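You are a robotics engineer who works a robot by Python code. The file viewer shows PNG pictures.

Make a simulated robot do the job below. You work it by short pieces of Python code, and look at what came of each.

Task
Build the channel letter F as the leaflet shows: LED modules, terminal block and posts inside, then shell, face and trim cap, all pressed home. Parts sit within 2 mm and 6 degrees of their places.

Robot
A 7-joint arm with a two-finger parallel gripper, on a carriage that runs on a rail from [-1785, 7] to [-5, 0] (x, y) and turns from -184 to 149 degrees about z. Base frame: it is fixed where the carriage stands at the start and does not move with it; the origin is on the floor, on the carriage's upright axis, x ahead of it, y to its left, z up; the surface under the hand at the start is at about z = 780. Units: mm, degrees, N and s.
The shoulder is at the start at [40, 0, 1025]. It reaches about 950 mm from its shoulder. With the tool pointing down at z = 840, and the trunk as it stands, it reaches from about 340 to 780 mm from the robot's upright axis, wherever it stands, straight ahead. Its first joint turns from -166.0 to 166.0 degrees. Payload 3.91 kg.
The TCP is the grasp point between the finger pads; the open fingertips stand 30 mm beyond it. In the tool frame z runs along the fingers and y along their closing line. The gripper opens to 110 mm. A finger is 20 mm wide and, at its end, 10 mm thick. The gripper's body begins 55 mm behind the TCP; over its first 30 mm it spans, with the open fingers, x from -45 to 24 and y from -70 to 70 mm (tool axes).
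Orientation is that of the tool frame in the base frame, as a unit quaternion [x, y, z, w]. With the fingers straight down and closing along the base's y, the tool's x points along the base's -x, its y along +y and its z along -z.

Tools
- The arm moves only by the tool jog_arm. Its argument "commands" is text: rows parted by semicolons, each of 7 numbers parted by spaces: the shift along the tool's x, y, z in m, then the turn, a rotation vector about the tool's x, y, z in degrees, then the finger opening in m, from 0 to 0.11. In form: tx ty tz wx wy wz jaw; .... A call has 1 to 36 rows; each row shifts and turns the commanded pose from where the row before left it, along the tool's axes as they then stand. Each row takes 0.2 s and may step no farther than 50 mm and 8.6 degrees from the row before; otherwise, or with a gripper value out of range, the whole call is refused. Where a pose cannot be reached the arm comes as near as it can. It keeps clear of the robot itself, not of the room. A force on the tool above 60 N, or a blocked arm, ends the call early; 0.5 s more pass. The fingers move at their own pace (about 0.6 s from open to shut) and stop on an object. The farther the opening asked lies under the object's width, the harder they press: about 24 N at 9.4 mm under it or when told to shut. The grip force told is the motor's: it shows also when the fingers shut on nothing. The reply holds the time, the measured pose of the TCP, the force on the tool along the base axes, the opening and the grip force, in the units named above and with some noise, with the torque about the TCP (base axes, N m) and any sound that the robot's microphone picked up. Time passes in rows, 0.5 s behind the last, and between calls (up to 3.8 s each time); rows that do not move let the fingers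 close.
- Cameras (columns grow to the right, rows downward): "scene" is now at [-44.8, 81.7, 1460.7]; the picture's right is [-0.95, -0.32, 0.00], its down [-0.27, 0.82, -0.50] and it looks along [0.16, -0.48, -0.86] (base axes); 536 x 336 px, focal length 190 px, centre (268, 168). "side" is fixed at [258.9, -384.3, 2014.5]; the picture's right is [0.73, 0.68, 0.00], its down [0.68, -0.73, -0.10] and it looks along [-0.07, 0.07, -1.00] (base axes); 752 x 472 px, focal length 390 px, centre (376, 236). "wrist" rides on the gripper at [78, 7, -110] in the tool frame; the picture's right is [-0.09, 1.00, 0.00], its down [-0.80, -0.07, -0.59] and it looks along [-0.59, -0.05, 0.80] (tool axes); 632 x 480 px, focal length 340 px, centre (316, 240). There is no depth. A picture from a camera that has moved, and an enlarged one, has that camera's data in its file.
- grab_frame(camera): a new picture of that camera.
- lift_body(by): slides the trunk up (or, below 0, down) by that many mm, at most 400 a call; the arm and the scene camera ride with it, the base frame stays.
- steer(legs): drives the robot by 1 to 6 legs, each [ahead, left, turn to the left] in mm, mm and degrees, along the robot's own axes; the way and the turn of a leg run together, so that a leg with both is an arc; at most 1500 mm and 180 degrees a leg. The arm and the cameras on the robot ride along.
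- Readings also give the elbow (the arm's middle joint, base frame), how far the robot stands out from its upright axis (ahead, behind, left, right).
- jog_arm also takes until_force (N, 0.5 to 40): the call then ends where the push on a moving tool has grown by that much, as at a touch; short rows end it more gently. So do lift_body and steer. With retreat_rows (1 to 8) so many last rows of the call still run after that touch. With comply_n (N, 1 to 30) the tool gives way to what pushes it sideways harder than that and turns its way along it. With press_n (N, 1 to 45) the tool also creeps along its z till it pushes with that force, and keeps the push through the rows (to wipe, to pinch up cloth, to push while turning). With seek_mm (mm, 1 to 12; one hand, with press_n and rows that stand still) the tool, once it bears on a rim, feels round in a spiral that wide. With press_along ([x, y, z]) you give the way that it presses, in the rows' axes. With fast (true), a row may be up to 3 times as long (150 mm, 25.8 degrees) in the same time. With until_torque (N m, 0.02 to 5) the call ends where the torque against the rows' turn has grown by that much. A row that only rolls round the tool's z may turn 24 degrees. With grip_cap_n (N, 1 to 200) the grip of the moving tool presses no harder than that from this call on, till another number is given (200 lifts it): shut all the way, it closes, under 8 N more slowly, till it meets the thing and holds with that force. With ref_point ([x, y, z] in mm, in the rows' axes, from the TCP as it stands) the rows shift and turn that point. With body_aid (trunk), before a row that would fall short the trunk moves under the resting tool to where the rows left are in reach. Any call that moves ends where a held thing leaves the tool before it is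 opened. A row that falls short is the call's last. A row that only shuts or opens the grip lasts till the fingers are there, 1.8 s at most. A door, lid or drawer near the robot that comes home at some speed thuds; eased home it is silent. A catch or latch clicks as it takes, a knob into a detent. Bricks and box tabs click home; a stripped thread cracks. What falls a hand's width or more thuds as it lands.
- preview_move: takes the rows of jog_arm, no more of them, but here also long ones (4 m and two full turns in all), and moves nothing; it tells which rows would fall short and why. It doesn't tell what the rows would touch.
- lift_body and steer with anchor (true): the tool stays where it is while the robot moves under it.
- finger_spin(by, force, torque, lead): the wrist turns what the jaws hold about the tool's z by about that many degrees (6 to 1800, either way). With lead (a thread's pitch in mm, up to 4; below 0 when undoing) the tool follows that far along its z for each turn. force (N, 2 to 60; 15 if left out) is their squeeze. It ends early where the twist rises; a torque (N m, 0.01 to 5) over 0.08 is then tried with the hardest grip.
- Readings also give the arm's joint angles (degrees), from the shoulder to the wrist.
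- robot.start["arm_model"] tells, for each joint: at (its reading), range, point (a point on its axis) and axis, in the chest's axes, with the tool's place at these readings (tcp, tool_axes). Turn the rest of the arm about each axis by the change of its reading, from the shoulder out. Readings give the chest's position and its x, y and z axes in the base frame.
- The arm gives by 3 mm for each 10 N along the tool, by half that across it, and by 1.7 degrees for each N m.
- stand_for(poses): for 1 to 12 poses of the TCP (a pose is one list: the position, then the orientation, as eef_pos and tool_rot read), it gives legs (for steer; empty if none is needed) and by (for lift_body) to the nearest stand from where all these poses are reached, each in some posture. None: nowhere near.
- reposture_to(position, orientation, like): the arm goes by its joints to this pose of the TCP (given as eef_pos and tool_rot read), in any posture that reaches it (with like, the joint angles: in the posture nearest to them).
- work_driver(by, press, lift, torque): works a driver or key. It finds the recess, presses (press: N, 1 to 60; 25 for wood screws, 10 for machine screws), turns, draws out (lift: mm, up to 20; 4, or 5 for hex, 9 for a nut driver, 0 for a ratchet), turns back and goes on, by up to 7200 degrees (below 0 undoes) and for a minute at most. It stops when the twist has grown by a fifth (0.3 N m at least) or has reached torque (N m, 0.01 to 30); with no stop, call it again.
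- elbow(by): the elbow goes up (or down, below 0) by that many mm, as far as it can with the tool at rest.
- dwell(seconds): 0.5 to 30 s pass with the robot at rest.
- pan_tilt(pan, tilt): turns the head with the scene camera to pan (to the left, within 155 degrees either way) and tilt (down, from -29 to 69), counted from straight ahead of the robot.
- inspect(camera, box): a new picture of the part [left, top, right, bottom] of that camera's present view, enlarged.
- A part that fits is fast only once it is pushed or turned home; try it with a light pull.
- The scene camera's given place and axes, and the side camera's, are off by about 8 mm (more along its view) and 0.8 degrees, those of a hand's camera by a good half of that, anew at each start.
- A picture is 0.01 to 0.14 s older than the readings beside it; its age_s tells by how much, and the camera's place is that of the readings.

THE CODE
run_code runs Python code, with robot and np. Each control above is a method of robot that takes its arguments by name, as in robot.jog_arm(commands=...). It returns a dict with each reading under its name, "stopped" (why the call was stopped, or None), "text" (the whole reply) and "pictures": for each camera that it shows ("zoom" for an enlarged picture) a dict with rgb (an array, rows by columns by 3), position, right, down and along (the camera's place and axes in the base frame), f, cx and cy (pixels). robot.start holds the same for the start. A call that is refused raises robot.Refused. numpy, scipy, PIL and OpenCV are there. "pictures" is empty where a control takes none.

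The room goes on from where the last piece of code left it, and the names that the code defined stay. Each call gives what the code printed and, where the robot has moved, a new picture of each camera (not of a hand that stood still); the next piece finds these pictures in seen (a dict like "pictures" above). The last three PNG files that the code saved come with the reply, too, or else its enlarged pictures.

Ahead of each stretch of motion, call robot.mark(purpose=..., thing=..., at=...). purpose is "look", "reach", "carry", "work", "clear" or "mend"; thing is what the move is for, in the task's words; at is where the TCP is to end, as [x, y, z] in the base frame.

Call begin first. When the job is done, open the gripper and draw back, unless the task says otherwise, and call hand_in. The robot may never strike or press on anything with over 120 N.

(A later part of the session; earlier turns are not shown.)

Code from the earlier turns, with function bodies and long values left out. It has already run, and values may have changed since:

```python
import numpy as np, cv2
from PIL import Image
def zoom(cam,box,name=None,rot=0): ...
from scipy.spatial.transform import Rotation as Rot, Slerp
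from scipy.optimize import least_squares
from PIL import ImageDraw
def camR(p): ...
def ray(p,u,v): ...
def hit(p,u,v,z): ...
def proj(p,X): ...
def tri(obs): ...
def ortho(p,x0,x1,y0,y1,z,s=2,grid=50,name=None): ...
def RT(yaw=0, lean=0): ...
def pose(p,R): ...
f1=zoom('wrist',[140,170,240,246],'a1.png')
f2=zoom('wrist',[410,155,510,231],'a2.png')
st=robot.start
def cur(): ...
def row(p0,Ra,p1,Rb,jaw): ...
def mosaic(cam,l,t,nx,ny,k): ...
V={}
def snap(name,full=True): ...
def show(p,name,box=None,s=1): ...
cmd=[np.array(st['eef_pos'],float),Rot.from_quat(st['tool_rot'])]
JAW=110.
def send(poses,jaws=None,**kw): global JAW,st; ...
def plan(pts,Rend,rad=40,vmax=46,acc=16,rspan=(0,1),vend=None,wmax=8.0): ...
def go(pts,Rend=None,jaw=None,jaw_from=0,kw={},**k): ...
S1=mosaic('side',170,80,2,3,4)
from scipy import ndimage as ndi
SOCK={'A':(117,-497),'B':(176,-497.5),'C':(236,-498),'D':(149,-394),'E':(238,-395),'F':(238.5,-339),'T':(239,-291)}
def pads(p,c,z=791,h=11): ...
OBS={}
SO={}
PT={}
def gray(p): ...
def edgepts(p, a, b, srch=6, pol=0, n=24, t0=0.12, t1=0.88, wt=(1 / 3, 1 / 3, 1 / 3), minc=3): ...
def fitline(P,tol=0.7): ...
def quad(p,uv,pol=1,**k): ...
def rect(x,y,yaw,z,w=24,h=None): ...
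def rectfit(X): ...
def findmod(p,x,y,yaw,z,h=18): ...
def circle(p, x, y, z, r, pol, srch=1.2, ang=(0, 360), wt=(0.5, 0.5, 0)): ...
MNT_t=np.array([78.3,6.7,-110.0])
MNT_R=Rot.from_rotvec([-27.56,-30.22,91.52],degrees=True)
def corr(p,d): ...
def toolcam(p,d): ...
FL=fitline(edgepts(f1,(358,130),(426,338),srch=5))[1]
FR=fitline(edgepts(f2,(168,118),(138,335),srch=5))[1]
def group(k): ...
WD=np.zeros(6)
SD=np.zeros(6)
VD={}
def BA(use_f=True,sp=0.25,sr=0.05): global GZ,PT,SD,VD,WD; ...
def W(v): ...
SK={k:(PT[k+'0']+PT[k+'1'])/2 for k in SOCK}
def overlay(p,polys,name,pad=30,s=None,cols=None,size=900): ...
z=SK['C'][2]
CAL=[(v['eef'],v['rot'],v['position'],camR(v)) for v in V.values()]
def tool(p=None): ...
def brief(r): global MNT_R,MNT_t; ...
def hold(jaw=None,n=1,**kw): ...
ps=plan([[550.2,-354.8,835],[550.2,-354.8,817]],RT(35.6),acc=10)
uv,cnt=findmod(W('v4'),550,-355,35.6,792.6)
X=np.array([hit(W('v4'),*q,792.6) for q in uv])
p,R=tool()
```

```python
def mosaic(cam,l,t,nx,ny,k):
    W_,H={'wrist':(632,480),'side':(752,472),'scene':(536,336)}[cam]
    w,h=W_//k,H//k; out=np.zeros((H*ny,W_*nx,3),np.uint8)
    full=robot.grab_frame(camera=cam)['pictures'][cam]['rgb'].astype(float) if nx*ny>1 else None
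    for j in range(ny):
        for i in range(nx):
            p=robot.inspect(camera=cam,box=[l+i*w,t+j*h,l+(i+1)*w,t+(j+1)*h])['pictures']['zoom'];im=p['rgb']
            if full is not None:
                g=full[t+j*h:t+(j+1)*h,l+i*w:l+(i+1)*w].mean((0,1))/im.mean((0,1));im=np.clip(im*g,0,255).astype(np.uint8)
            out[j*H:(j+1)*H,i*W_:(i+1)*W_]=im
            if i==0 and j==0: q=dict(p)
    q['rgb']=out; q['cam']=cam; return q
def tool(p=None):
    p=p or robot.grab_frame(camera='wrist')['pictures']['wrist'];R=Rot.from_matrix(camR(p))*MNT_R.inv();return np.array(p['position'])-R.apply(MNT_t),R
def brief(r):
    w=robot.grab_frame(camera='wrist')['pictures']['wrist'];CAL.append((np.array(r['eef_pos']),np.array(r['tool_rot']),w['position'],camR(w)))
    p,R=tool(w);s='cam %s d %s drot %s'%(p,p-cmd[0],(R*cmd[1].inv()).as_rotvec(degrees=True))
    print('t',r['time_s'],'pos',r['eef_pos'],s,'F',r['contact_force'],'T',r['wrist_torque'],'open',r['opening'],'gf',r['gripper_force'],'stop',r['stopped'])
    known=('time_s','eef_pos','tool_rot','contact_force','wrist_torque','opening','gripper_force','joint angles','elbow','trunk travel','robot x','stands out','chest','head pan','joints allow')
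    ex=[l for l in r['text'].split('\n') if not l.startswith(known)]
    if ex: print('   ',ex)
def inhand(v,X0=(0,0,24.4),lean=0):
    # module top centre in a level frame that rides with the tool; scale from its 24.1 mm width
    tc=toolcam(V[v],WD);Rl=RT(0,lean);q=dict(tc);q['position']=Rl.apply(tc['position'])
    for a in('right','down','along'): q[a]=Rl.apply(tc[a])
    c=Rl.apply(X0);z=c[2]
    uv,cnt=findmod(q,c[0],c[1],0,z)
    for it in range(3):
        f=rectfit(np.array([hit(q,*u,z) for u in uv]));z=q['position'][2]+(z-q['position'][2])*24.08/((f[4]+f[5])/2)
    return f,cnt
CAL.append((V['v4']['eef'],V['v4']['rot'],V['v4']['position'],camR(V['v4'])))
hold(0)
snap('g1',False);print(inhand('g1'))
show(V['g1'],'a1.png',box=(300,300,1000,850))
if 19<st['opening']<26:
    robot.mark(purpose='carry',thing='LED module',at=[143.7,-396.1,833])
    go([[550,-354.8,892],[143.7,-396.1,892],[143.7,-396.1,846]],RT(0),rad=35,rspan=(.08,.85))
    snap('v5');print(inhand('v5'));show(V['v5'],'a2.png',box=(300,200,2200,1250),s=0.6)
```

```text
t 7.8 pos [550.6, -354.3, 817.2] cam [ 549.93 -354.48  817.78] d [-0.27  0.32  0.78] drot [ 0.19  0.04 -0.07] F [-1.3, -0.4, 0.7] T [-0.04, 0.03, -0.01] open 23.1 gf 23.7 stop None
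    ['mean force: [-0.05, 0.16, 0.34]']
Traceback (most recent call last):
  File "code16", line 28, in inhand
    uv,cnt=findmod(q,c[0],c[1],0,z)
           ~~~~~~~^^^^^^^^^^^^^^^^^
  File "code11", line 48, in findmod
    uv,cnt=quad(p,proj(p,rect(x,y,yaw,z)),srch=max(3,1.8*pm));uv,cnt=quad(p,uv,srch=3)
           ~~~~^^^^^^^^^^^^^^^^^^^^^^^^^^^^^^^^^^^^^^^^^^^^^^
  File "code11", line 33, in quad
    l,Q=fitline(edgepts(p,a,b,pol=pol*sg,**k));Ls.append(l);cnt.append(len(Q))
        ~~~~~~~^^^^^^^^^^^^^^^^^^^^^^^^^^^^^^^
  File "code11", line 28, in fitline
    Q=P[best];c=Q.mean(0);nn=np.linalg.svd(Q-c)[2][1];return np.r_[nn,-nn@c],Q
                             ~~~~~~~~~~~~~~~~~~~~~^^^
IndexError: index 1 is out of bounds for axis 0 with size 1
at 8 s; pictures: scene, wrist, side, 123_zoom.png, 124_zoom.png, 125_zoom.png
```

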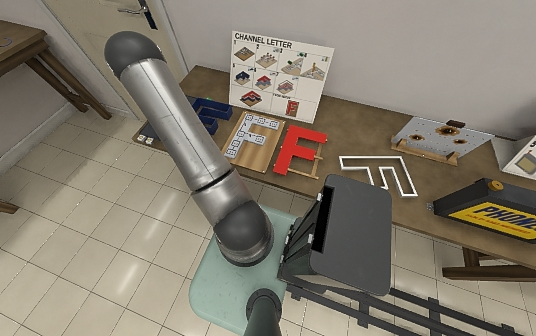

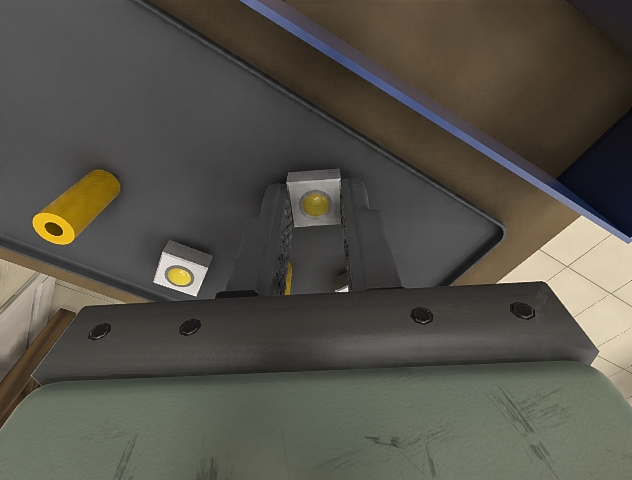

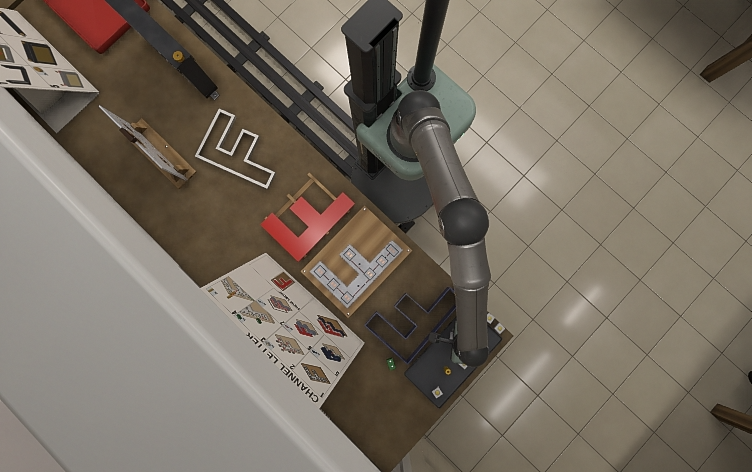

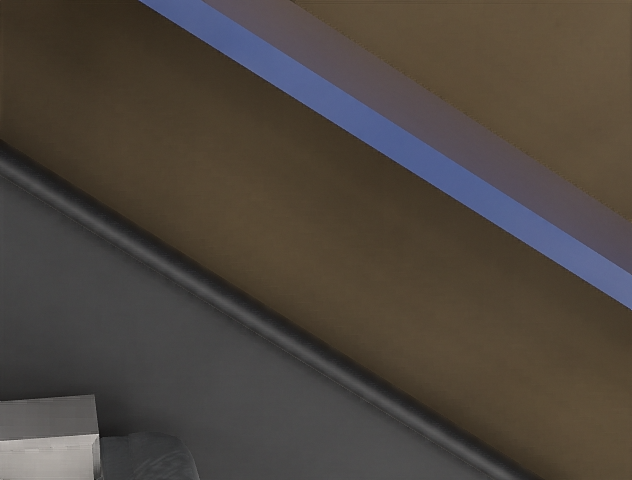

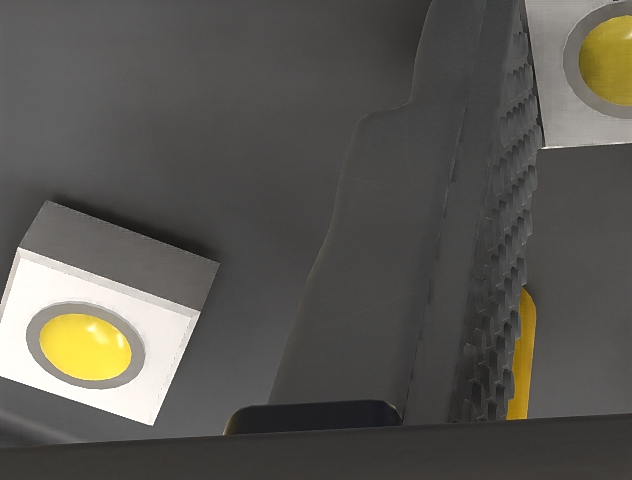

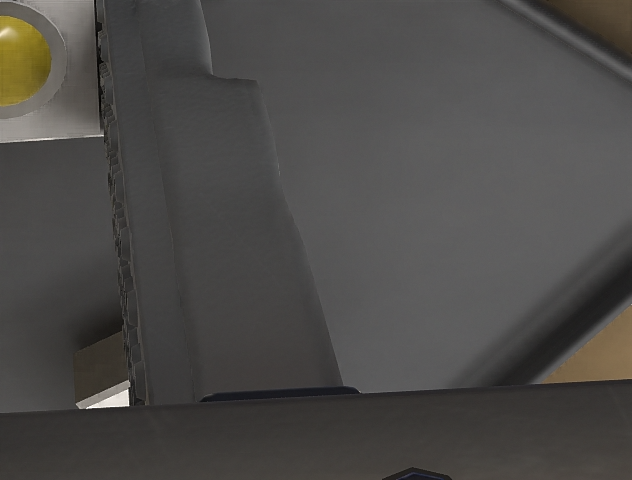

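```python
def close(name):
    q=zoom('wrist',[237,140,395,260]);q['eef']=np.array(st['eef_pos']);q['rot']=np.array(st['tool_rot']);V[name]=q;return q
def levelcam(v,lean=0):
    tc=toolcam(V[v],WD);Rl=RT(0,lean);q=dict(tc);q['position']=Rl.apply(tc['position'])
    for a in('right','down','along'): q[a]=Rl.apply(tc[a])
    return q
def ring(p,x,y,z,h=16):
    # centre of the grey ring on a module's top face (height z)
    s=5;im=ortho(p,x-h,x+h,y-h,y+h,z+.3,s=s).astype(float)
    m=(im[...,1]-im[...,2]>35)&(im[...,1]>0.8*im[...,0])&(im[...,2]<0.6*im[...,1]);m=ndi.binary_fill_holes(ndi.binary_opening(m,iterations=2));lab,n=ndi.label(m)
    i=1+np.argmin([abs((lab==i).sum()/s/s-105) for i in range(1,n+1)]);yy,xx=np.nonzero(lab==i)
    return circle(p,x-h+(xx.mean()+.5)/s,y+h-(yy.mean()+.5)/s,z,7.6,1,srch=1.0,wt=(.5,.3,.2))
for vn in ['v2','v3','v4','g1']: print(vn,ring(W(vn),550,-355,793.7))
close('c1');print(ring(levelcam('c1'),0,0,-24))
robot.mark(purpose='carry',thing='LED module',at=[143.7,-396.1,833])
go([[550,-354.8,892],[143.7,-396.1,892],[143.7,-396.1,846]],RT(0),rad=35,rspan=(.08,.85))
snap('v5');show(V['v5'],'a2.png',box=(300,200,2200,1250),s=0.6)
close('c2');print(ring(levelcam('c2'),0,0,-24))
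for k in SK:
    uv=pads(W('v5'),SK[k],SK[k][2])
    if uv: print(k,np.mean([hit(W('v5'),*u,SK[k][2]) for u in uv],0)-SK[k])
```

```text
v2 (array([ 549.98, -354.77,  793.7 ]), np.float64(7.875638996032054), np.int64(60))
v3 (array([ 550.01, -354.74,  793.7 ]), np.float64(7.861844980329437), np.int64(60))
v4 (array([ 549.61, -354.51,  793.7 ]), np.float64(7.812410438227513), np.int64(59))
g1 (array([ 549.71, -354.63,  793.7 ]), np.float64(7.795302565965243), np.int64(47))
(array([ -0.34,  -0.07, -24.  ]), np.float64(7.792532034007035), np.int64(50))
t 11.1 pos [143.8, -395.3, 844.6] cam [ 145.12 -395.72  846.2 ] d [1.42 0.38 0.2 ] drot [ 0.16 -0.16  0.05] F [0.3, 1.0, -0.2] T [-0.02, 0.0, 0.0] open 23.1 gf 23.9 stop None
(array([ -0.12,   0.07, -24.  ]), np.float64(7.98269429980933), np.int64(39))
A [1.95 0.32 0.  ]
B [2.16 0.33 0.  ]
at 11 s; pictures: scene, wrist, side, a2.png
```

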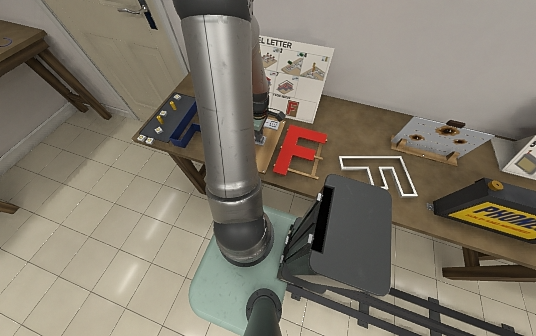

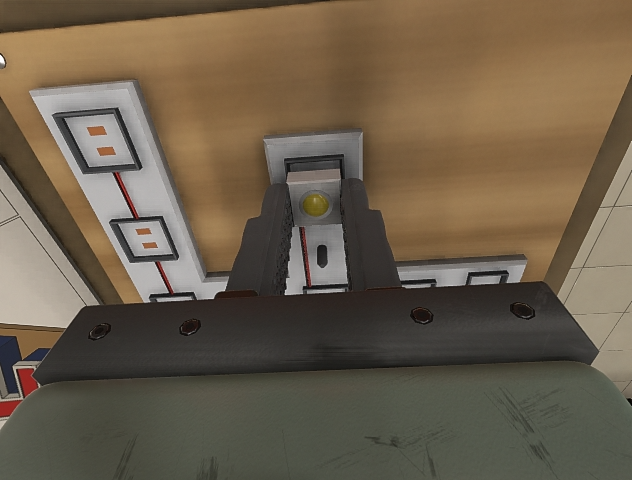

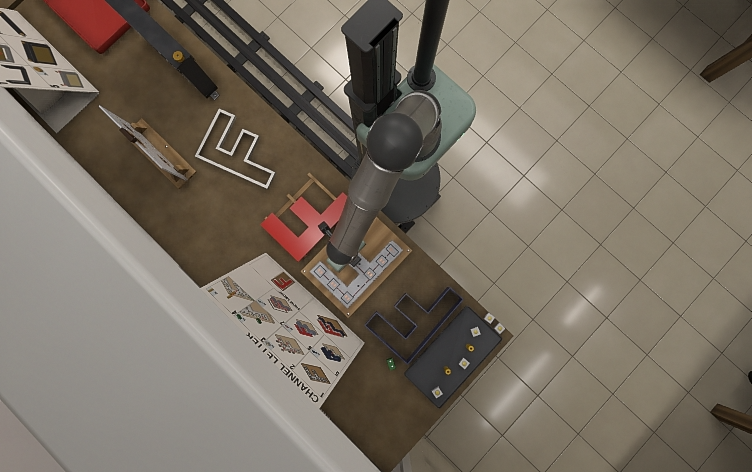

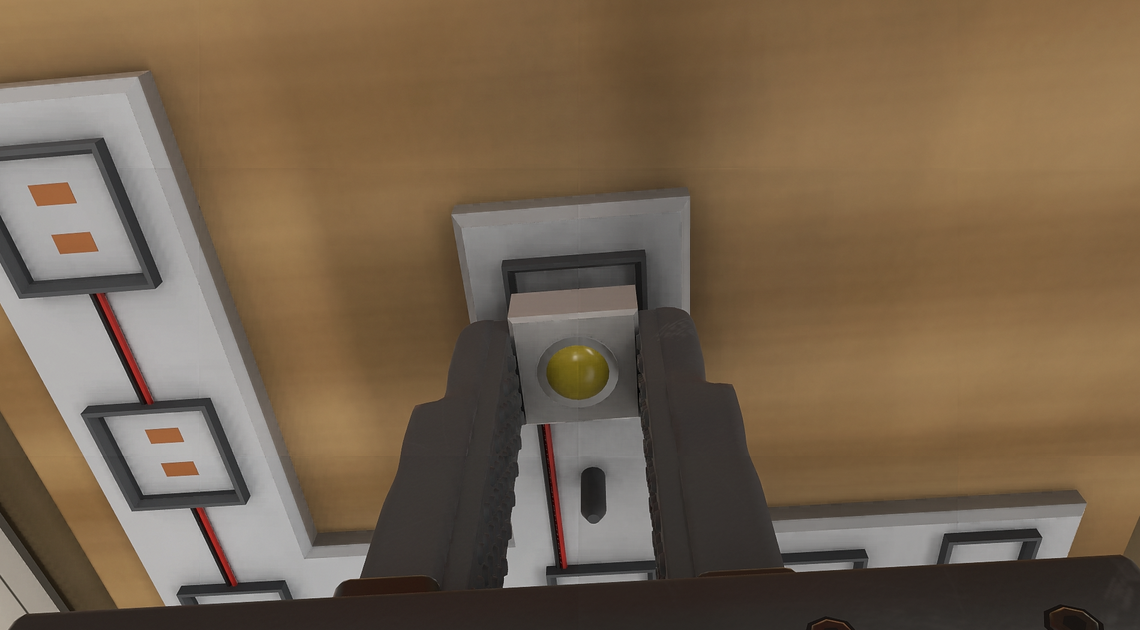

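```python
for k in 'AB':
    for i,uv in enumerate(pads(W('v5'),SK[k]+[2,0,0],SK[k][2])): OBS[k+str(i)]['v5']=uv
BA(True,sp=0.6,sr=0.06)
SK={k:(PT[k+'0']+PT[k+'1'])/2 for k in SOCK};print(SK)
PYAW=-np.degrees(np.arctan2(SK['T'][0]-SK['C'][0],SK['T'][1]-SK['C'][1]));print(PYAW)
def handmask(p,uv,op,half=14):
    # True where the picture point is not covered by the gripper or the held part
    tc=toolcam(p,WD);ok=np.ones(len(uv),bool)
    boxes=[((-12,12),(op/2-1,op/2+12),(-60,31.5)),((-12,12),(-op/2-12,-op/2+1),(-60,31.5)),((-12,12),(op/2,op/2+19),(-60,6)),((-12,12),(-op/2-19,-op/2),(-60,6)),((-45,21),(-75,75),(-75,-53))]
    if half: boxes.append(((-half,half),(-op/2-1,op/2+1),(20,37)))
    for bx,by,bz in boxes:
        H=cv2.convexHull(proj(tc,np.array([[x,y,z] for x in bx for y in by for z in bz])).astype(np.float32))
        ok&=np.array([cv2.pointPolygonTest(H,(float(u),float(v)),False)<0 for u,v in uv],bool)
    return ok
def sockedges(cam,ks):
    E=[]
    for k in ks:
        w,h=(29.2,29.2) if k!='T' else (37.2,21.2);z=SK[k][2]-.15;Q=rect(*SK[k][:2],PYAW,z,w,h)
        for i in range(4):
            a,b=Q[i],Q[(i+1)%4];n=(a+b)/2-Q.mean(0);vis=(cam-a)@n>0
            if vis: E.append((a,b,Q.mean(0),-1,k))
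            elif k not in FILLED: E.append((a+[0,0,3.5],b+[0,0,3.5],Q.mean(0),-1,k))
    return E
FILLED=set()
def measure(p,E,srch,op=None,half=14,n=16):
    out=[]
    for a,b,c,pol,k in E:
        if min((a-p['position'])@p['along'],(b-p['position'])@p['along'])<20: continue
        ua,ub,uc=proj(p,np.array([a,b,c]));d=ub-ua;sg=np.sign(np.array([d[1],-d[0]])@(uc-ua))
        P=edgepts(p,ua,ub,srch=srch,pol=pol*sg,n=n)
        if len(P) and op is not None: P=P[handmask(p,P,op,half)]
        if len(P)>=4:
            Q=fitline(P,.6)[1]
            if len(Q)>=4: out.append((a,b,Q,k))
    return out
def lres(p,a,b,Q):
    ua,ub=proj(p,np.array([a,b]));d=(ub-ua)/np.linalg.norm(ub-ua);return (Q-ua)@np.array([d[1],-d[0]])
def loc(v,op=24,half=14,edges=None,verbose=True):
    p0=corr(V[v],WD);gray(p0);d=np.zeros(6)
    for srch in (14,6,3):
        p=corr(p0,d);M=measure(p,(edges or (lambda c:sockedges(c,SK)))(p['position']),srch,op,half)
        PD=[(PT[k+str(i)],uv) for k in SK if k not in FILLED for i,uv in enumerate(pads(p,SK[k],SK[k][2]))]
        def f(d):
            q=corr(p0,d);return np.concatenate([d/[2,2,2,.08,.08,.08]]+[lres(q,a,b,Q)/1.0 for a,b,Q,k in M]+[(proj(q,X)-uv)/.3 for X,uv in PD])
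        s=least_squares(f,d,loss='soft_l1');s=least_squares(f,s.x,loss='cauchy');d=s.x
    VD[v]=d;q=corr(p0,d);tc=toolcam(V[v],WD);R=Rot.from_matrix(camR(q)@camR(tc).T);P=q['position']-R.apply(tc['position'])
    if verbose: print('loc',P,'minus cmd',P-cmd[0],'drot',(R*cmd[1].inv()).as_rotvec(degrees=True),'edges',''.join(m[3] for m in M),'pads',len(PD),'med res %.2f'%np.median(np.abs(s.fun[6:])),'inl %.2f'%(np.abs(s.fun[6:])<1.5).mean())
    return P,R
P,R=loc('v5')
q=levelcam('c2');E=[]
for z in(-25,):
    Q=rect(-.3,0,0,z,24.08)
    overlay(q,[Q,Q-[0,0,10]],'a1.png',size=600)
overlay(W('v5'),[rect(*SK['D'][:2],PYAW,SK['D'][2]+dz,29.2) for dz in(-.15,3.35)],'a2.png',size=600);
```

```text
WD [ 0.86 -0.7  -1.73  0.11 -0.12 -0.5 ] +- [0.37 0.4  0.61 0.1  0.1  0.1 ] tool [ 1.51  1.   -0.97]
SD [ 1.82 -5.9   3.87  0.08 -0.59 -0.51]
rms [0.58, 0.52, 0.58, 0.21, 0.55, 0.06]
{'mtab': (789.03, 0.93), 'mtray': (792.79, 0.87), 'plate': (798.71, 0.93), 'post': (819.89, 0.82)}
{'A': array([ 113.78, -496.49,  798.71]), 'B': array([ 171.68, -496.72,  798.71]), 'C': array([ 230.64, -496.95,  798.71]), 'D': array([ 144.02, -395.83,  798.71]), 'E': array([ 230.94, -396.07,  798.71]), 'F': array([ 231.09, -341.15,  798.71]), 'T': array([ 231.26, -295.21,  798.71])}
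-0.1745840476533208
loc [ 143.91 -395.87  845.96] minus cmd [ 0.21  0.23 -0.04] drot [ 0.07 -0.08 -0.01] edges AAAABBBBCCDDEFT pads 4 med res 0.08 inl 1.00
at 11 s; pictures: a1.png, a2.png
```

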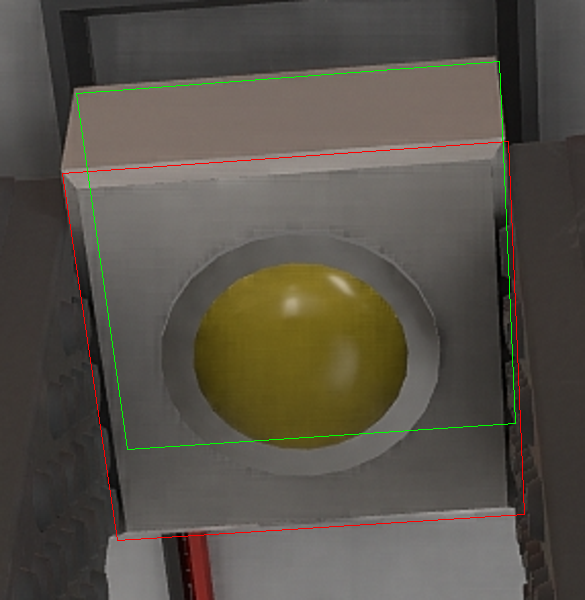

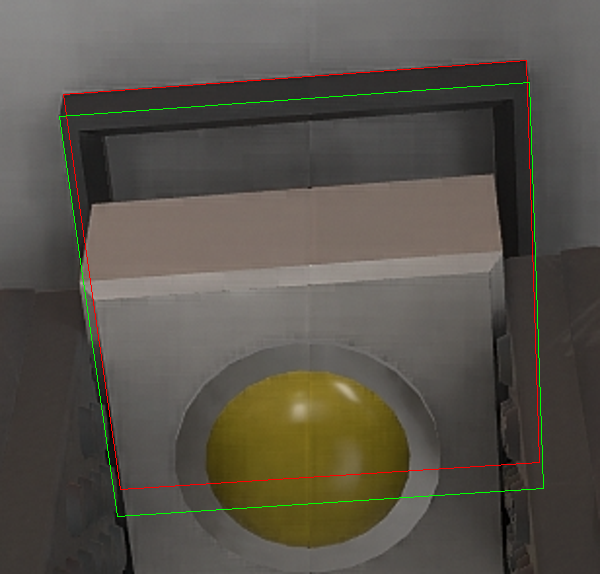

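```python
robot.mark(purpose='work',thing='LED module',at=[144.3,-395.9,833.5])
Rg=RT(PYAW)
send([(np.array([144.3,-395.9,z]),Rg) for z in (842,838.5,836,834,832,830.5,829,829,829)],until_force=25)
snap('v6');P,R=loc('v6');close('c3')
q=levelcam('c3');Q=rect(-.5,-.15,0,-25,24.08)
overlay(q,[Q,Q-[0,0,10]],'a1.png',size=800,pad=90);
```

```text
t 13.0 pos [144.5, -394.7, 834.9] cam [ 143.88 -396.    834.75] d [-0.42 -0.1   5.75] drot [ 0.07 -0.04  0.16] F [-2.5, 1.4, 15.5] T [0.08, 0.12, 0.03] open 23.1 gf 24.7 stop None
    ['mean force: [-2.62, 0.93, 14.71]', 'heard: snap']
loc [ 144.57 -395.76  834.95] minus cmd [0.27 0.14 5.95] drot [0.02 0.01 0.18] edges AAAABBBBDT pads 4 med res 0.11 inl 0.99
at 13 s; pictures: scene, wrist, side, a1.png
```

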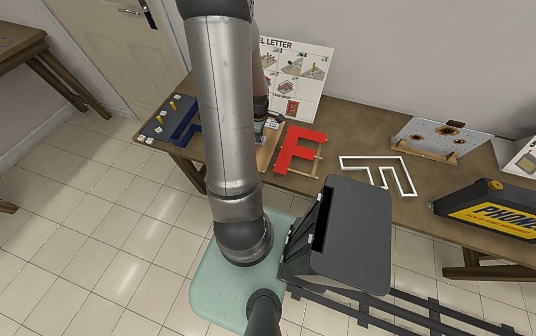

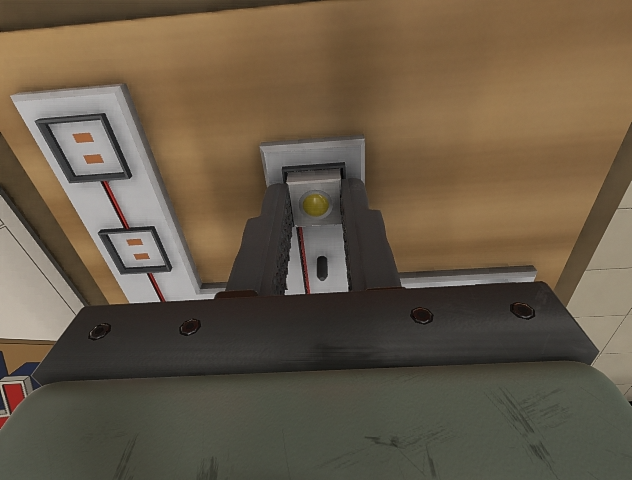

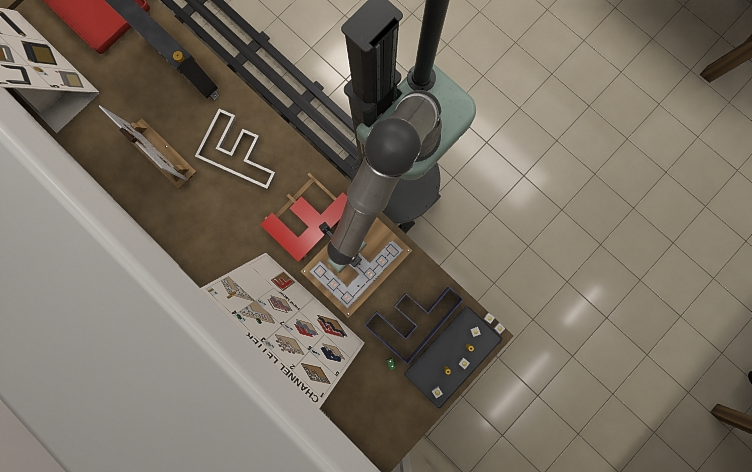

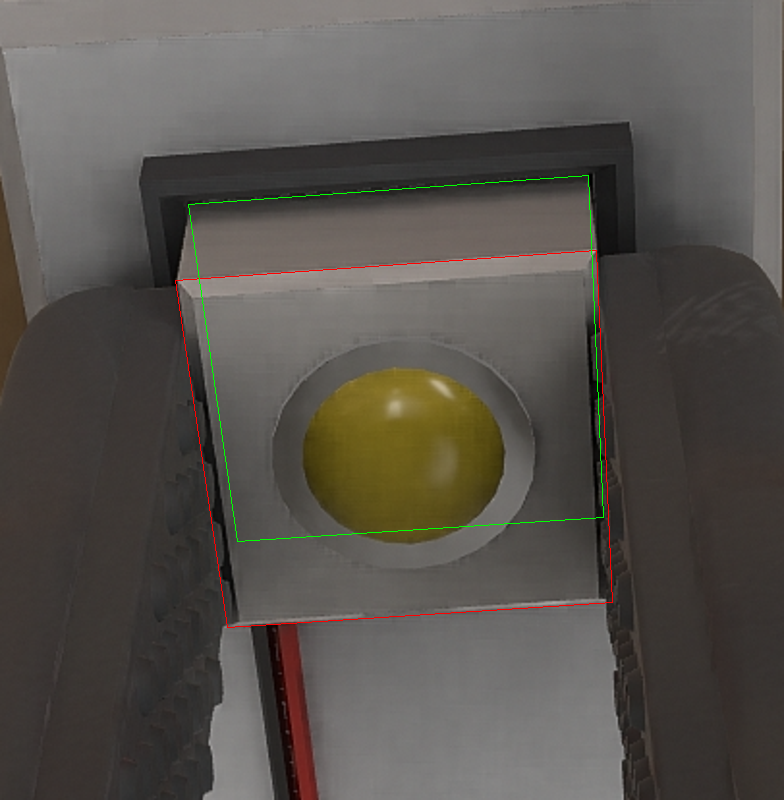

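```python
def zrows(zs,xy=None,R=None,**kw):
    xy=cmd[0][:2] if xy is None else xy;R=R or cmd[1]
    return send([(np.array([xy[0],xy[1],z]),R) for z in zs],**kw)
zrows([834,836.8,836.8,836.8])
snap('v7');P,R=loc('v7')
def blank(): Image.new('RGB',(8,8)).save('a1.png')
blank()
```

```text
t 13.9 pos [145.3, -395.4, 837.7] cam [ 144.99 -395.88  836.23] d [ 0.69  0.02 -0.57] drot [-0.02 -0.1   0.22] F [-1.5, 0.4, -0.7] T [-0.01, 0.06, 0.0] open 23.1 gf 23.9 stop None
    ['mean force: [-0.95, -0.12, -1.15]', 'heard: pop']
loc [ 145.56 -395.45  838.18] minus cmd [1.26 0.45 1.38] drot [ 0.01 -0.07  0.22] edges AAAABBBBCDEFT pads 4 med res 0.09 inl 0.99
at 14 s; pictures: scene, wrist, side, a1.png
```

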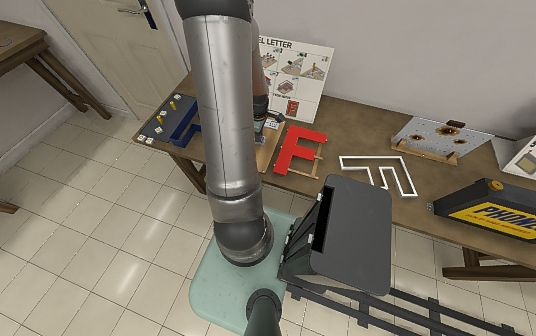

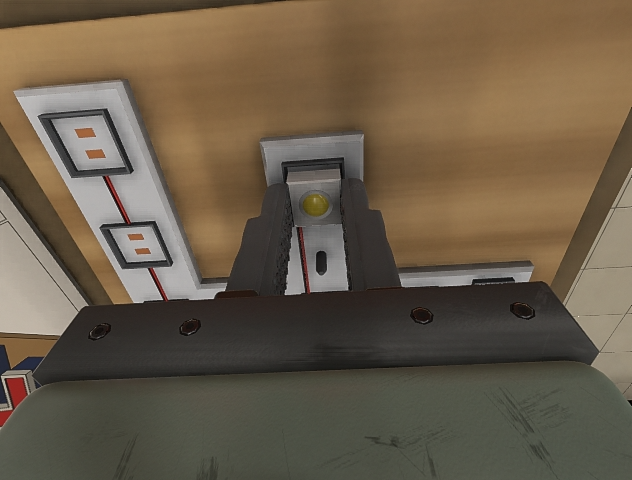

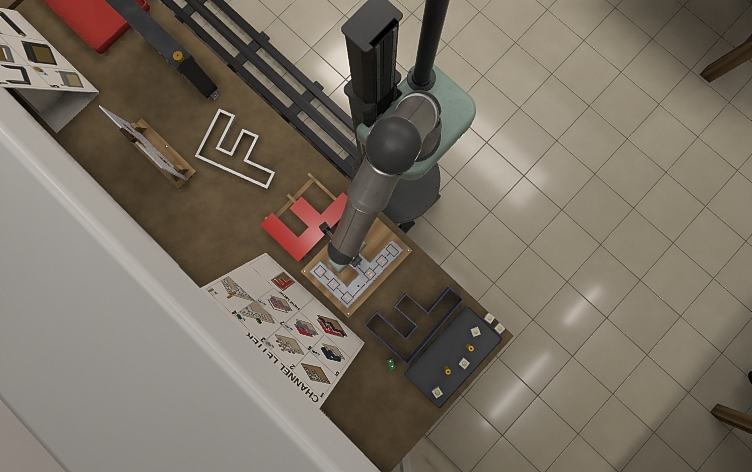

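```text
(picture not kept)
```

```python
def sync(P,R,F=None):
    F=np.zeros(3) if F is None else np.array(F)
    cmd[0]=P-F*[.15,.15,.3];cmd[1]=R
sync(P,R,st['mean force'])
robot.mark(purpose='mend',thing='LED module',at=[144.5,-395.7,835])
zrows([842,844],[144.4,-395.7],Rg)
snap('v8');P,R=loc('v8');close('c3')
q=levelcam('c3');Q=rect(-.5,-.15,0,-25,24.08)
overlay(q,[Q,Q-[0,0,10]],'a1.png',size=600,pad=60);
```

```text
t 14.7 pos [143.5, -395.4, 843.3] cam [ 143.66 -397.    843.22] d [-0.74 -1.3  -0.78] drot [ 0.02 -0.16 -0.22] F [-0.1, 0.8, -0.1] T [-0.02, 0.0, 0.01] open 23.1 gf 24.0 stop None
loc [ 143.63 -396.08  843.27] minus cmd [-0.77 -0.38 -0.73] drot [ 0.04 -0.07 -0.28] edges AAAABBBBCDEFT pads 4 med res 0.08 inl 0.99
at 15 s; pictures: scene, wrist, side, a1.png
```

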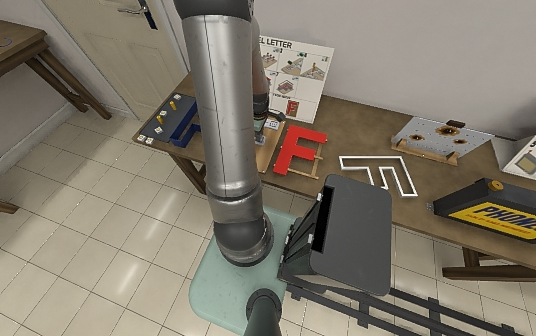

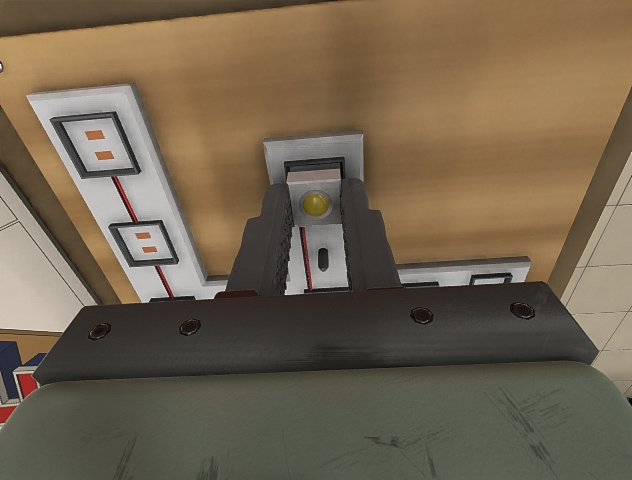

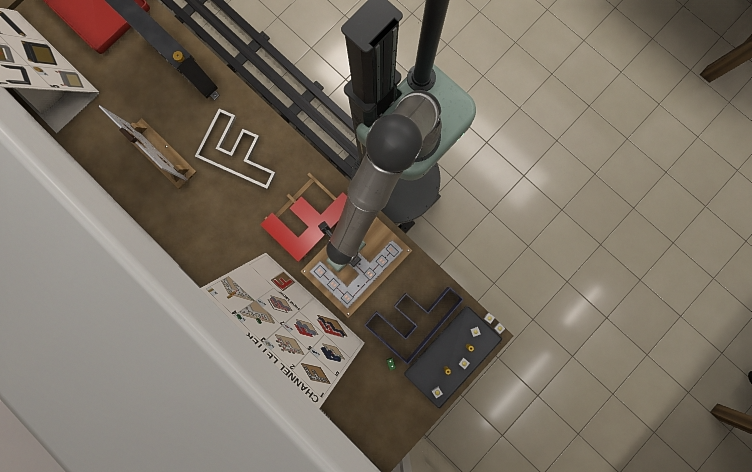

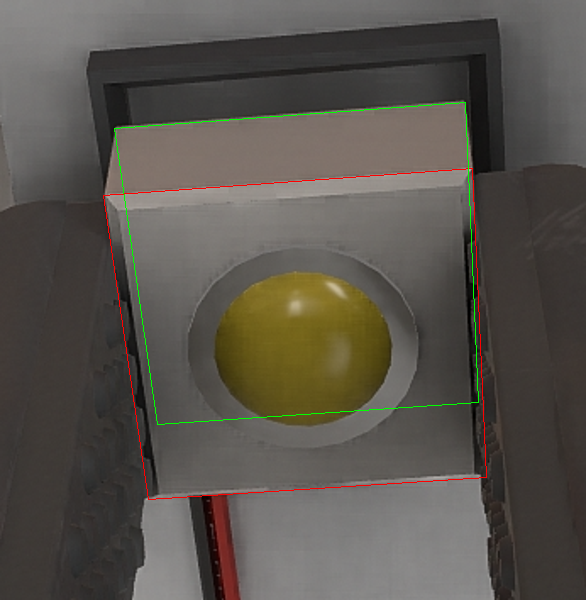

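```python
sync(P,R)
zrows([840,837,834.5,832,830,828.5,828.5,828.5],[144.5,-395.7],RT(-0.05),until_force=28)
snap('v9');P,R=loc('v9')
def pull(n=3.0):
    F=st['mean force'][2];z=cmd[0][2];up=0.32*F+0.3*n
    r=zrows([z+0.7*up,z+up,z+up,z+up]);return r
robot.mark(purpose='work',thing='LED module',at=[144.5,-395.7,835])
if 'snap' in st['text']:
    pull();snap('v10');P,R=loc('v10')
blank()
```

```text
t 16.5 pos [144.2, -396.2, 834.3] cam [ 144.47 -395.77  833.81] d [-0.03 -0.07  5.31] drot [ 0.03 -0.09  0.1 ] F [-1.6, 1.1, 16.5] T [0.11, 0.06, 0.0] open 23.1 gf 23.7 stop None
    ['mean force: [-0.7, 1.27, 17.2]', 'heard: snap']
loc [ 144.53 -395.77  834.95] minus cmd [ 0.03 -0.07  6.45] drot [ 0.03 -0.06  0.08] edges AAAABBBBDT pads 4 med res 0.11 inl 0.99
t 17.4 pos [144.2, -396.2, 834.4] cam [ 144.47 -395.83  833.81] d [-0.03 -0.13 -1.09] drot [ 0.05 -0.09  0.1 ] F [-0.3, 0.2, -0.3] T [-0.03, 0.06, 0.02] open 23.1 gf 24.2 stop None
    ['mean force: [-0.1, -0.2, -0.18]']
loc [ 144.53 -395.77  834.95] minus cmd [ 0.03 -0.07  0.05] drot [ 0.05 -0.06  0.09] edges AAAABBBBDT pads 4 med res 0.11 inl 0.99
at 17 s; pictures: scene, wrist, side, a1.png
```

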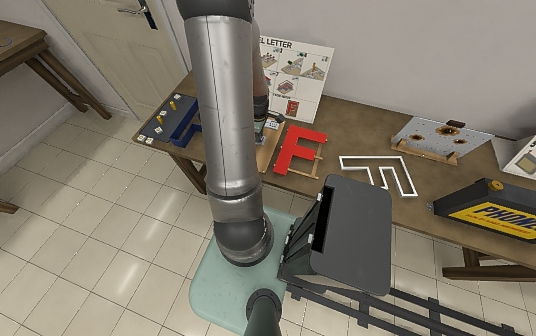

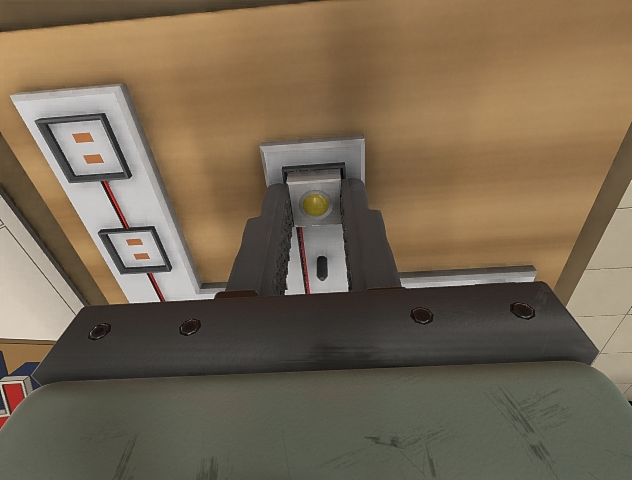

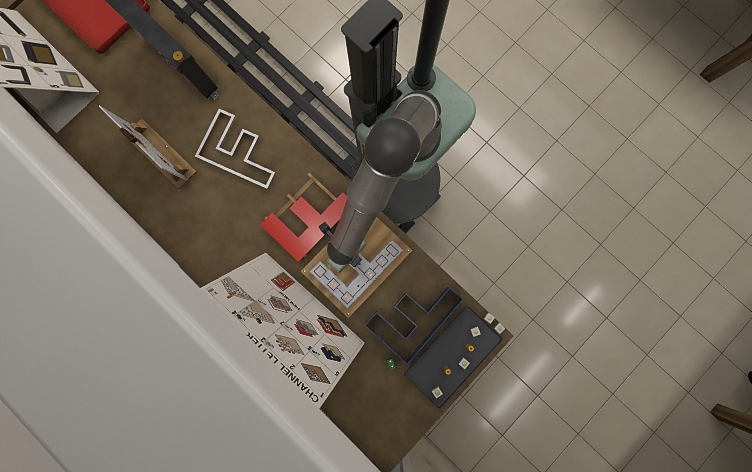

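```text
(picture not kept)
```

```python
z=cmd[0][2]+0.8
zrows([z,z,z]);snap('v10');P,R=loc('v10');blank()
```

```text
t 18.1 pos [144.2, -396.2, 834.4] cam [ 144.48 -395.82  833.82] d [-0.02 -0.12 -1.89] drot [ 0.06 -0.09  0.1 ] F [-0.2, -0.6, -3.3] T [0.04, -0.02, -0.01] open 23.1 gf 24.1 stop None
    ['mean force: [-0.09, -0.45, -3.08]']
loc [ 144.53 -395.78  834.96] minus cmd [ 0.03 -0.08 -0.75] drot [ 0.06 -0.06  0.09] edges AAAABBBBDT pads 4 med res 0.10 inl 0.99
at 18 s; pictures: scene, wrist, side, a1.png
```

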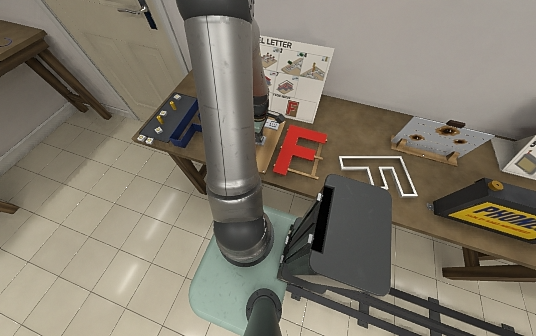

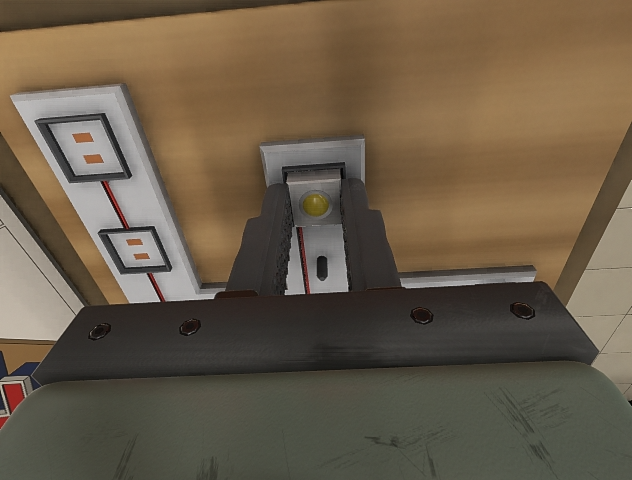

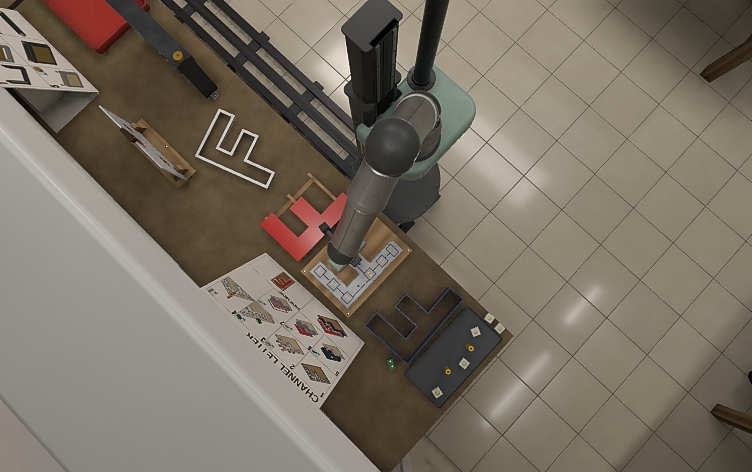

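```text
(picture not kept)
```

```python
FILLED.add('D')
def MP(m): return rectfit(np.array([PT[m+'_%d'%i] for i in range(4)]))
def release_and_reach(thing_old,thing,tgt,Rg,jaw=34,zc=885,jaw2=None,**k):
    robot.mark(purpose='clear',thing=thing_old,at=[float(cmd[0][0]),float(cmd[0][1]),zc])
    hold(jaw)
    robot.mark(purpose='reach',thing=thing,at=[float(a) for a in tgt])
    return go([[cmd[0][0],cmd[0][1],zc],[tgt[0],tgt[1],zc],tgt],Rg,jaw=jaw2,jaw_from=4,**{**dict(rad=35,rspan=(.08,.85),acc=14),**k})
m=MP('m2');print(m)
release_and_reach('LED module','LED module',[m[0],m[1],817.3],RT(m[2]))
snap('v11');print(ring(W('v11'),m[0],m[1],793.8))
close('c4');q=levelcam('c4');print(ring(q,0,0,-24))
Q=rect(0,0,0,-25,24.08)
overlay(q,[Q,Q-[0,0,10]],'a1.png',size=600,pad=90);
```

```text
[ 587.03 -301.04  -26.33  792.79   23.92   24.02]
t 18.7 pos [143.9, -395.3, 834.7] cam [ 144.   -394.1   836.16] d [-0.5   1.6   0.45] drot [ 0.09 -0.05  0.07] F [0.2, 0.7, 0.2] T [0.04, -0.03, 0.02] open 34.0 gf 0.1 stop None
    ['mean force: [-0.11, -0.45, -1.77]']
t 22.2 pos [586.3, -298.5, 816.3] cam [ 587.89 -300.28  814.7 ] d [ 0.86  0.76 -2.6 ] drot [-0.11  0.15  0.39] F [0.2, -0.1, -0.4] T [-0.02, 0.0, 0.02] open 34.0 gf 0.1 stop None
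(array([ 588.03, -301.96,  793.8 ]), np.float64(7.7903228932197335), np.int64(60))
(array([  2.79,  -1.6 , -24.  ]), np.float64(7.9738514725239495), np.int64(60))
at 22 s; pictures: scene, wrist, side, a1.png
```

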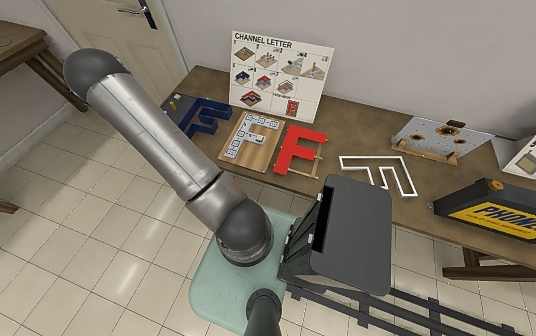

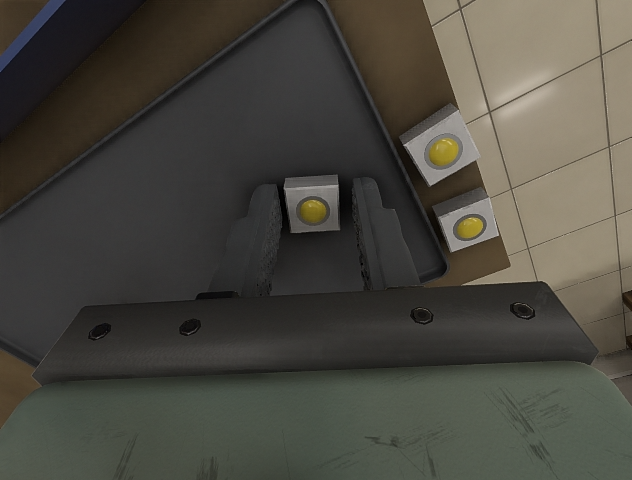

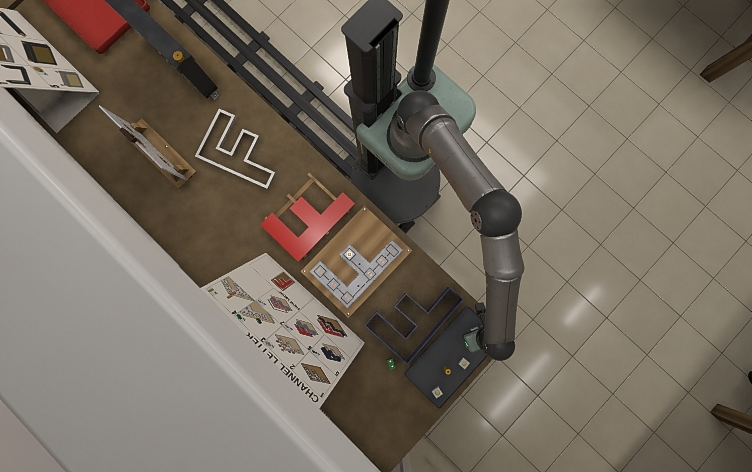

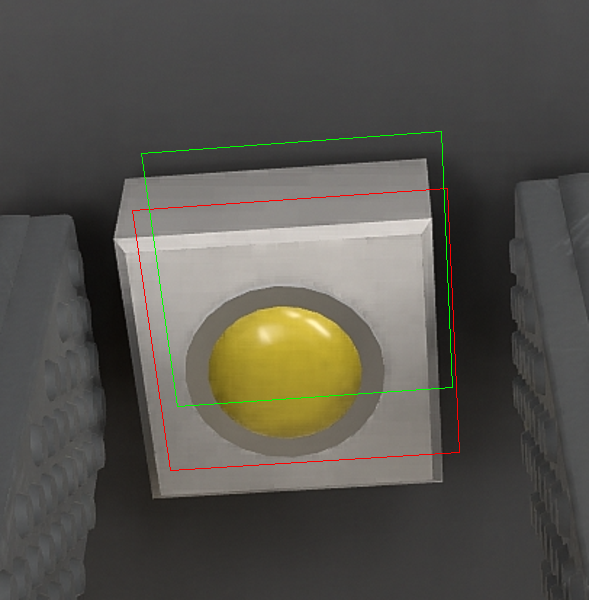

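```python
def modrel(v,lean=0,z=-24,x=0,y=0,w=24.06):
    q=levelcam(v,lean);c,r,n=ring(q,x,y,z);o=q['position'];c=o+(c-o)*7.85/r
    try:
        uv,cnt=quad(q,proj(q,rect(c[0],c[1],0,c[2]-1.05,w)),srch=7);uv,cnt=quad(q,uv,srch=3);zz=c[2]-1
        for it in range(3):
            f=rectfit(np.array([hit(q,*u,zz) for u in uv]));zz=o[2]+(zz-o[2])*w/((f[4]+f[5])/2)
    except Exception as e: f=None;cnt=None
    print('ring',c,n,'quad',f,cnt);return c,f
c,f=modrel('c4')
def addmod(v,m,x,y,a,z):
    p=W(v);c,r,n=ring(p,x,y,z+1);uv,cnt=quad(p,proj(p,rect(c[0],c[1],a,z,24.06*r/7.85)),srch=5);uv,cnt=quad(p,uv,srch=3)
    f=rectfit(np.array([hit(p,*q,z) for q in uv]));ok=min(cnt)>=20 and abs(f[4]-f[5])<.25;print(v,m,f,cnt,ok)
    if ok:
        for i in range(4): OBS.setdefault(m+'_%d'%i,{})[v]=uv[i]
for m in('m2','m5','m6'): addmod('v11',m,*MP(m)[:4])
BA(True,sp=0.7,sr=0.06)
SK={k:(PT[k+'0']+PT[k+'1'])/2 for k in SOCK};print(SK);PYAW=-np.degrees(np.arctan2(SK['T'][0]-SK['C'][0],SK['T'][1]-SK['C'][1]));print(PYAW,VD['v11'])
print('mount',np.mean([Rot.from_quat(r).inv().apply(c_-e) for e,r,c_,M in CAL],0),Rot.concatenate([Rot.from_quat(r).inv()*Rot.from_matrix(M) for e,r,c_,M in CAL]).mean().as_rotvec(degrees=True))
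blank()
```

```text
ring [  1.51  -1.46 -21.9 ] 60 quad [  2.19  -1.17  -0.4  -24.36  24.42  23.7 ] [24, 24, 24, 24]
v11 m2 [ 587.86 -301.85  -26.26  792.79   23.95   23.98] [24, 24, 24, 24] True
v11 m5 [ 592.52 -241.7     5.87  789.03   23.96   23.95] [24, 24, 24, 24] True
v11 m6 [ 635.66 -242.98   -3.33  789.03   23.95   23.95] [24, 24, 24, 24] True
WD [ 0.79 -0.66 -1.89  0.15 -0.12 -0.42] +- [0.34 0.37 0.58 0.08 0.09 0.09] tool [ 1.57  0.93 -1.13]
SD [ 2.65 -4.24  2.94  0.16 -0.62 -0.43]
rms [0.53, 0.48, 0.56, 0.28, 0.6, 0.15]
{'mtab': (788.89, 0.82), 'mtray': (792.72, 0.77), 'plate': (798.5, 0.96), 'post': (819.79, 0.75)}
{'A': array([ 113.52, -496.47,  798.5 ]), 'B': array([ 171.46, -496.75,  798.5 ]), 'C': array([ 230.45, -497.04,  798.5 ]), 'D': array([ 143.92, -395.75,  798.5 ]), 'E': array([ 230.9, -396.1,  798.5]), 'F': array([ 231.13, -341.12,  798.5 ]), 'T': array([ 231.36, -295.13,  798.5 ])}
-0.2580824737367743 [ 0.02 -0.53 -0.52 -0.    0.01  0.03]
mount [  78.17    6.43 -109.97] [-27.6  -30.19  91.5 ]
at 22 s; pictures: a1.png
```

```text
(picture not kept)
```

```python
def sync_rot(a=0.6):
    R=Rot.concatenate([Rot.from_quat(st['tool_rot']),tool()[1]]).mean()
    cmd[1]=Rot.from_rotvec(a*(R*cmd[1].inv()).as_rotvec())*cmd[1]
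def sync_pos(a=0.7):
    cmd[0]=cmd[0]+a*((np.array(st['eef_pos'])+tool()[0])/2-cmd[0])
def Rz(a): return Rot.from_euler('z',a,degrees=True)
def carry_to(thing,xy,zh,Rg,zc=890,zend=835,**k):
    robot.mark(purpose='carry',thing=thing,at=[float(xy[0]),float(xy[1]),zend])
    return go([[cmd[0][0],cmd[0][1],zc],[xy[0],xy[1],zc],[xy[0],xy[1],zh]],Rg,**{**dict(rad=35,rspan=(.08,.85)),**k})
sync_rot();sync_pos()
yaw=MP('m2')[2]
send([(cmd[0]+Rz(yaw).apply(c-[0,0,-24.1]),RT(yaw))]);hold(0)
close('c');modrel('c')
assert 20<st['opening']<26
carry_to('LED module',SK['E'],846,RT(PYAW))
snap('v12');P,R=loc('v12');close('c');c,f=modrel('c')
def ovl(c,lean=0,name='a1.png'):
    Q=rect(c[0],c[1],0,c[2]-1.05,24.06);overlay(levelcam('c',lean),[Q,Q-[0,0,10]],name,size=600,pad=70)
ovl(c)
```

```text
t 22.9 pos [587.9, -302.6, 817.1] cam [ 588.52 -302.42  816.92] d [ 0.74 -0.56 -1.31] drot [-0.13  0.23 -0.16] F [0.1, 0.4, 1.0] T [0.01, -0.01, 0.04] open 34.0 gf 0.2 stop None
t 23.4 pos [587.9, -302.6, 817.1] cam [ 588.49 -302.42  816.91] d [ 0.71 -0.56 -1.33] drot [-0.12  0.24 -0.17] F [-0.2, -0.1, 0.2] T [0.02, 0.03, 0.02] open 23.0 gf 23.6 stop None
    ['mean force: [-0.06, 0.39, 0.03]']
ring [ -0.63  -0.23 -23.97] 59 quad [  1.42  -0.48   0.05 -28.86  24.86  23.26] [24, 24, 24, 24]
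t 26.4 pos [231.0, -395.0, 846.4] cam [ 230.37 -394.73  844.74] d [-0.53  1.36 -1.26] drot [ 0.03 -0.03 -0.46] F [-1.0, -0.1, -0.3] T [-0.01, 0.01, -0.03] open 23.0 gf 24.0 stop None
loc [ 230.48 -395.24  845.9 ] minus cmd [-0.42  0.86 -0.1 ] drot [-0.03  0.09 -0.44] edges BBBBCCCCEEEFFFFTTT pads 8 med res 0.18 inl 1.00
ring [ -0.59  -0.24 -24.06] 41 quad [  1.4   -0.48   0.05 -28.79  24.88  23.24] [24, 19, 23, 24]
at 26 s; pictures: scene, wrist, side, a1.png
```

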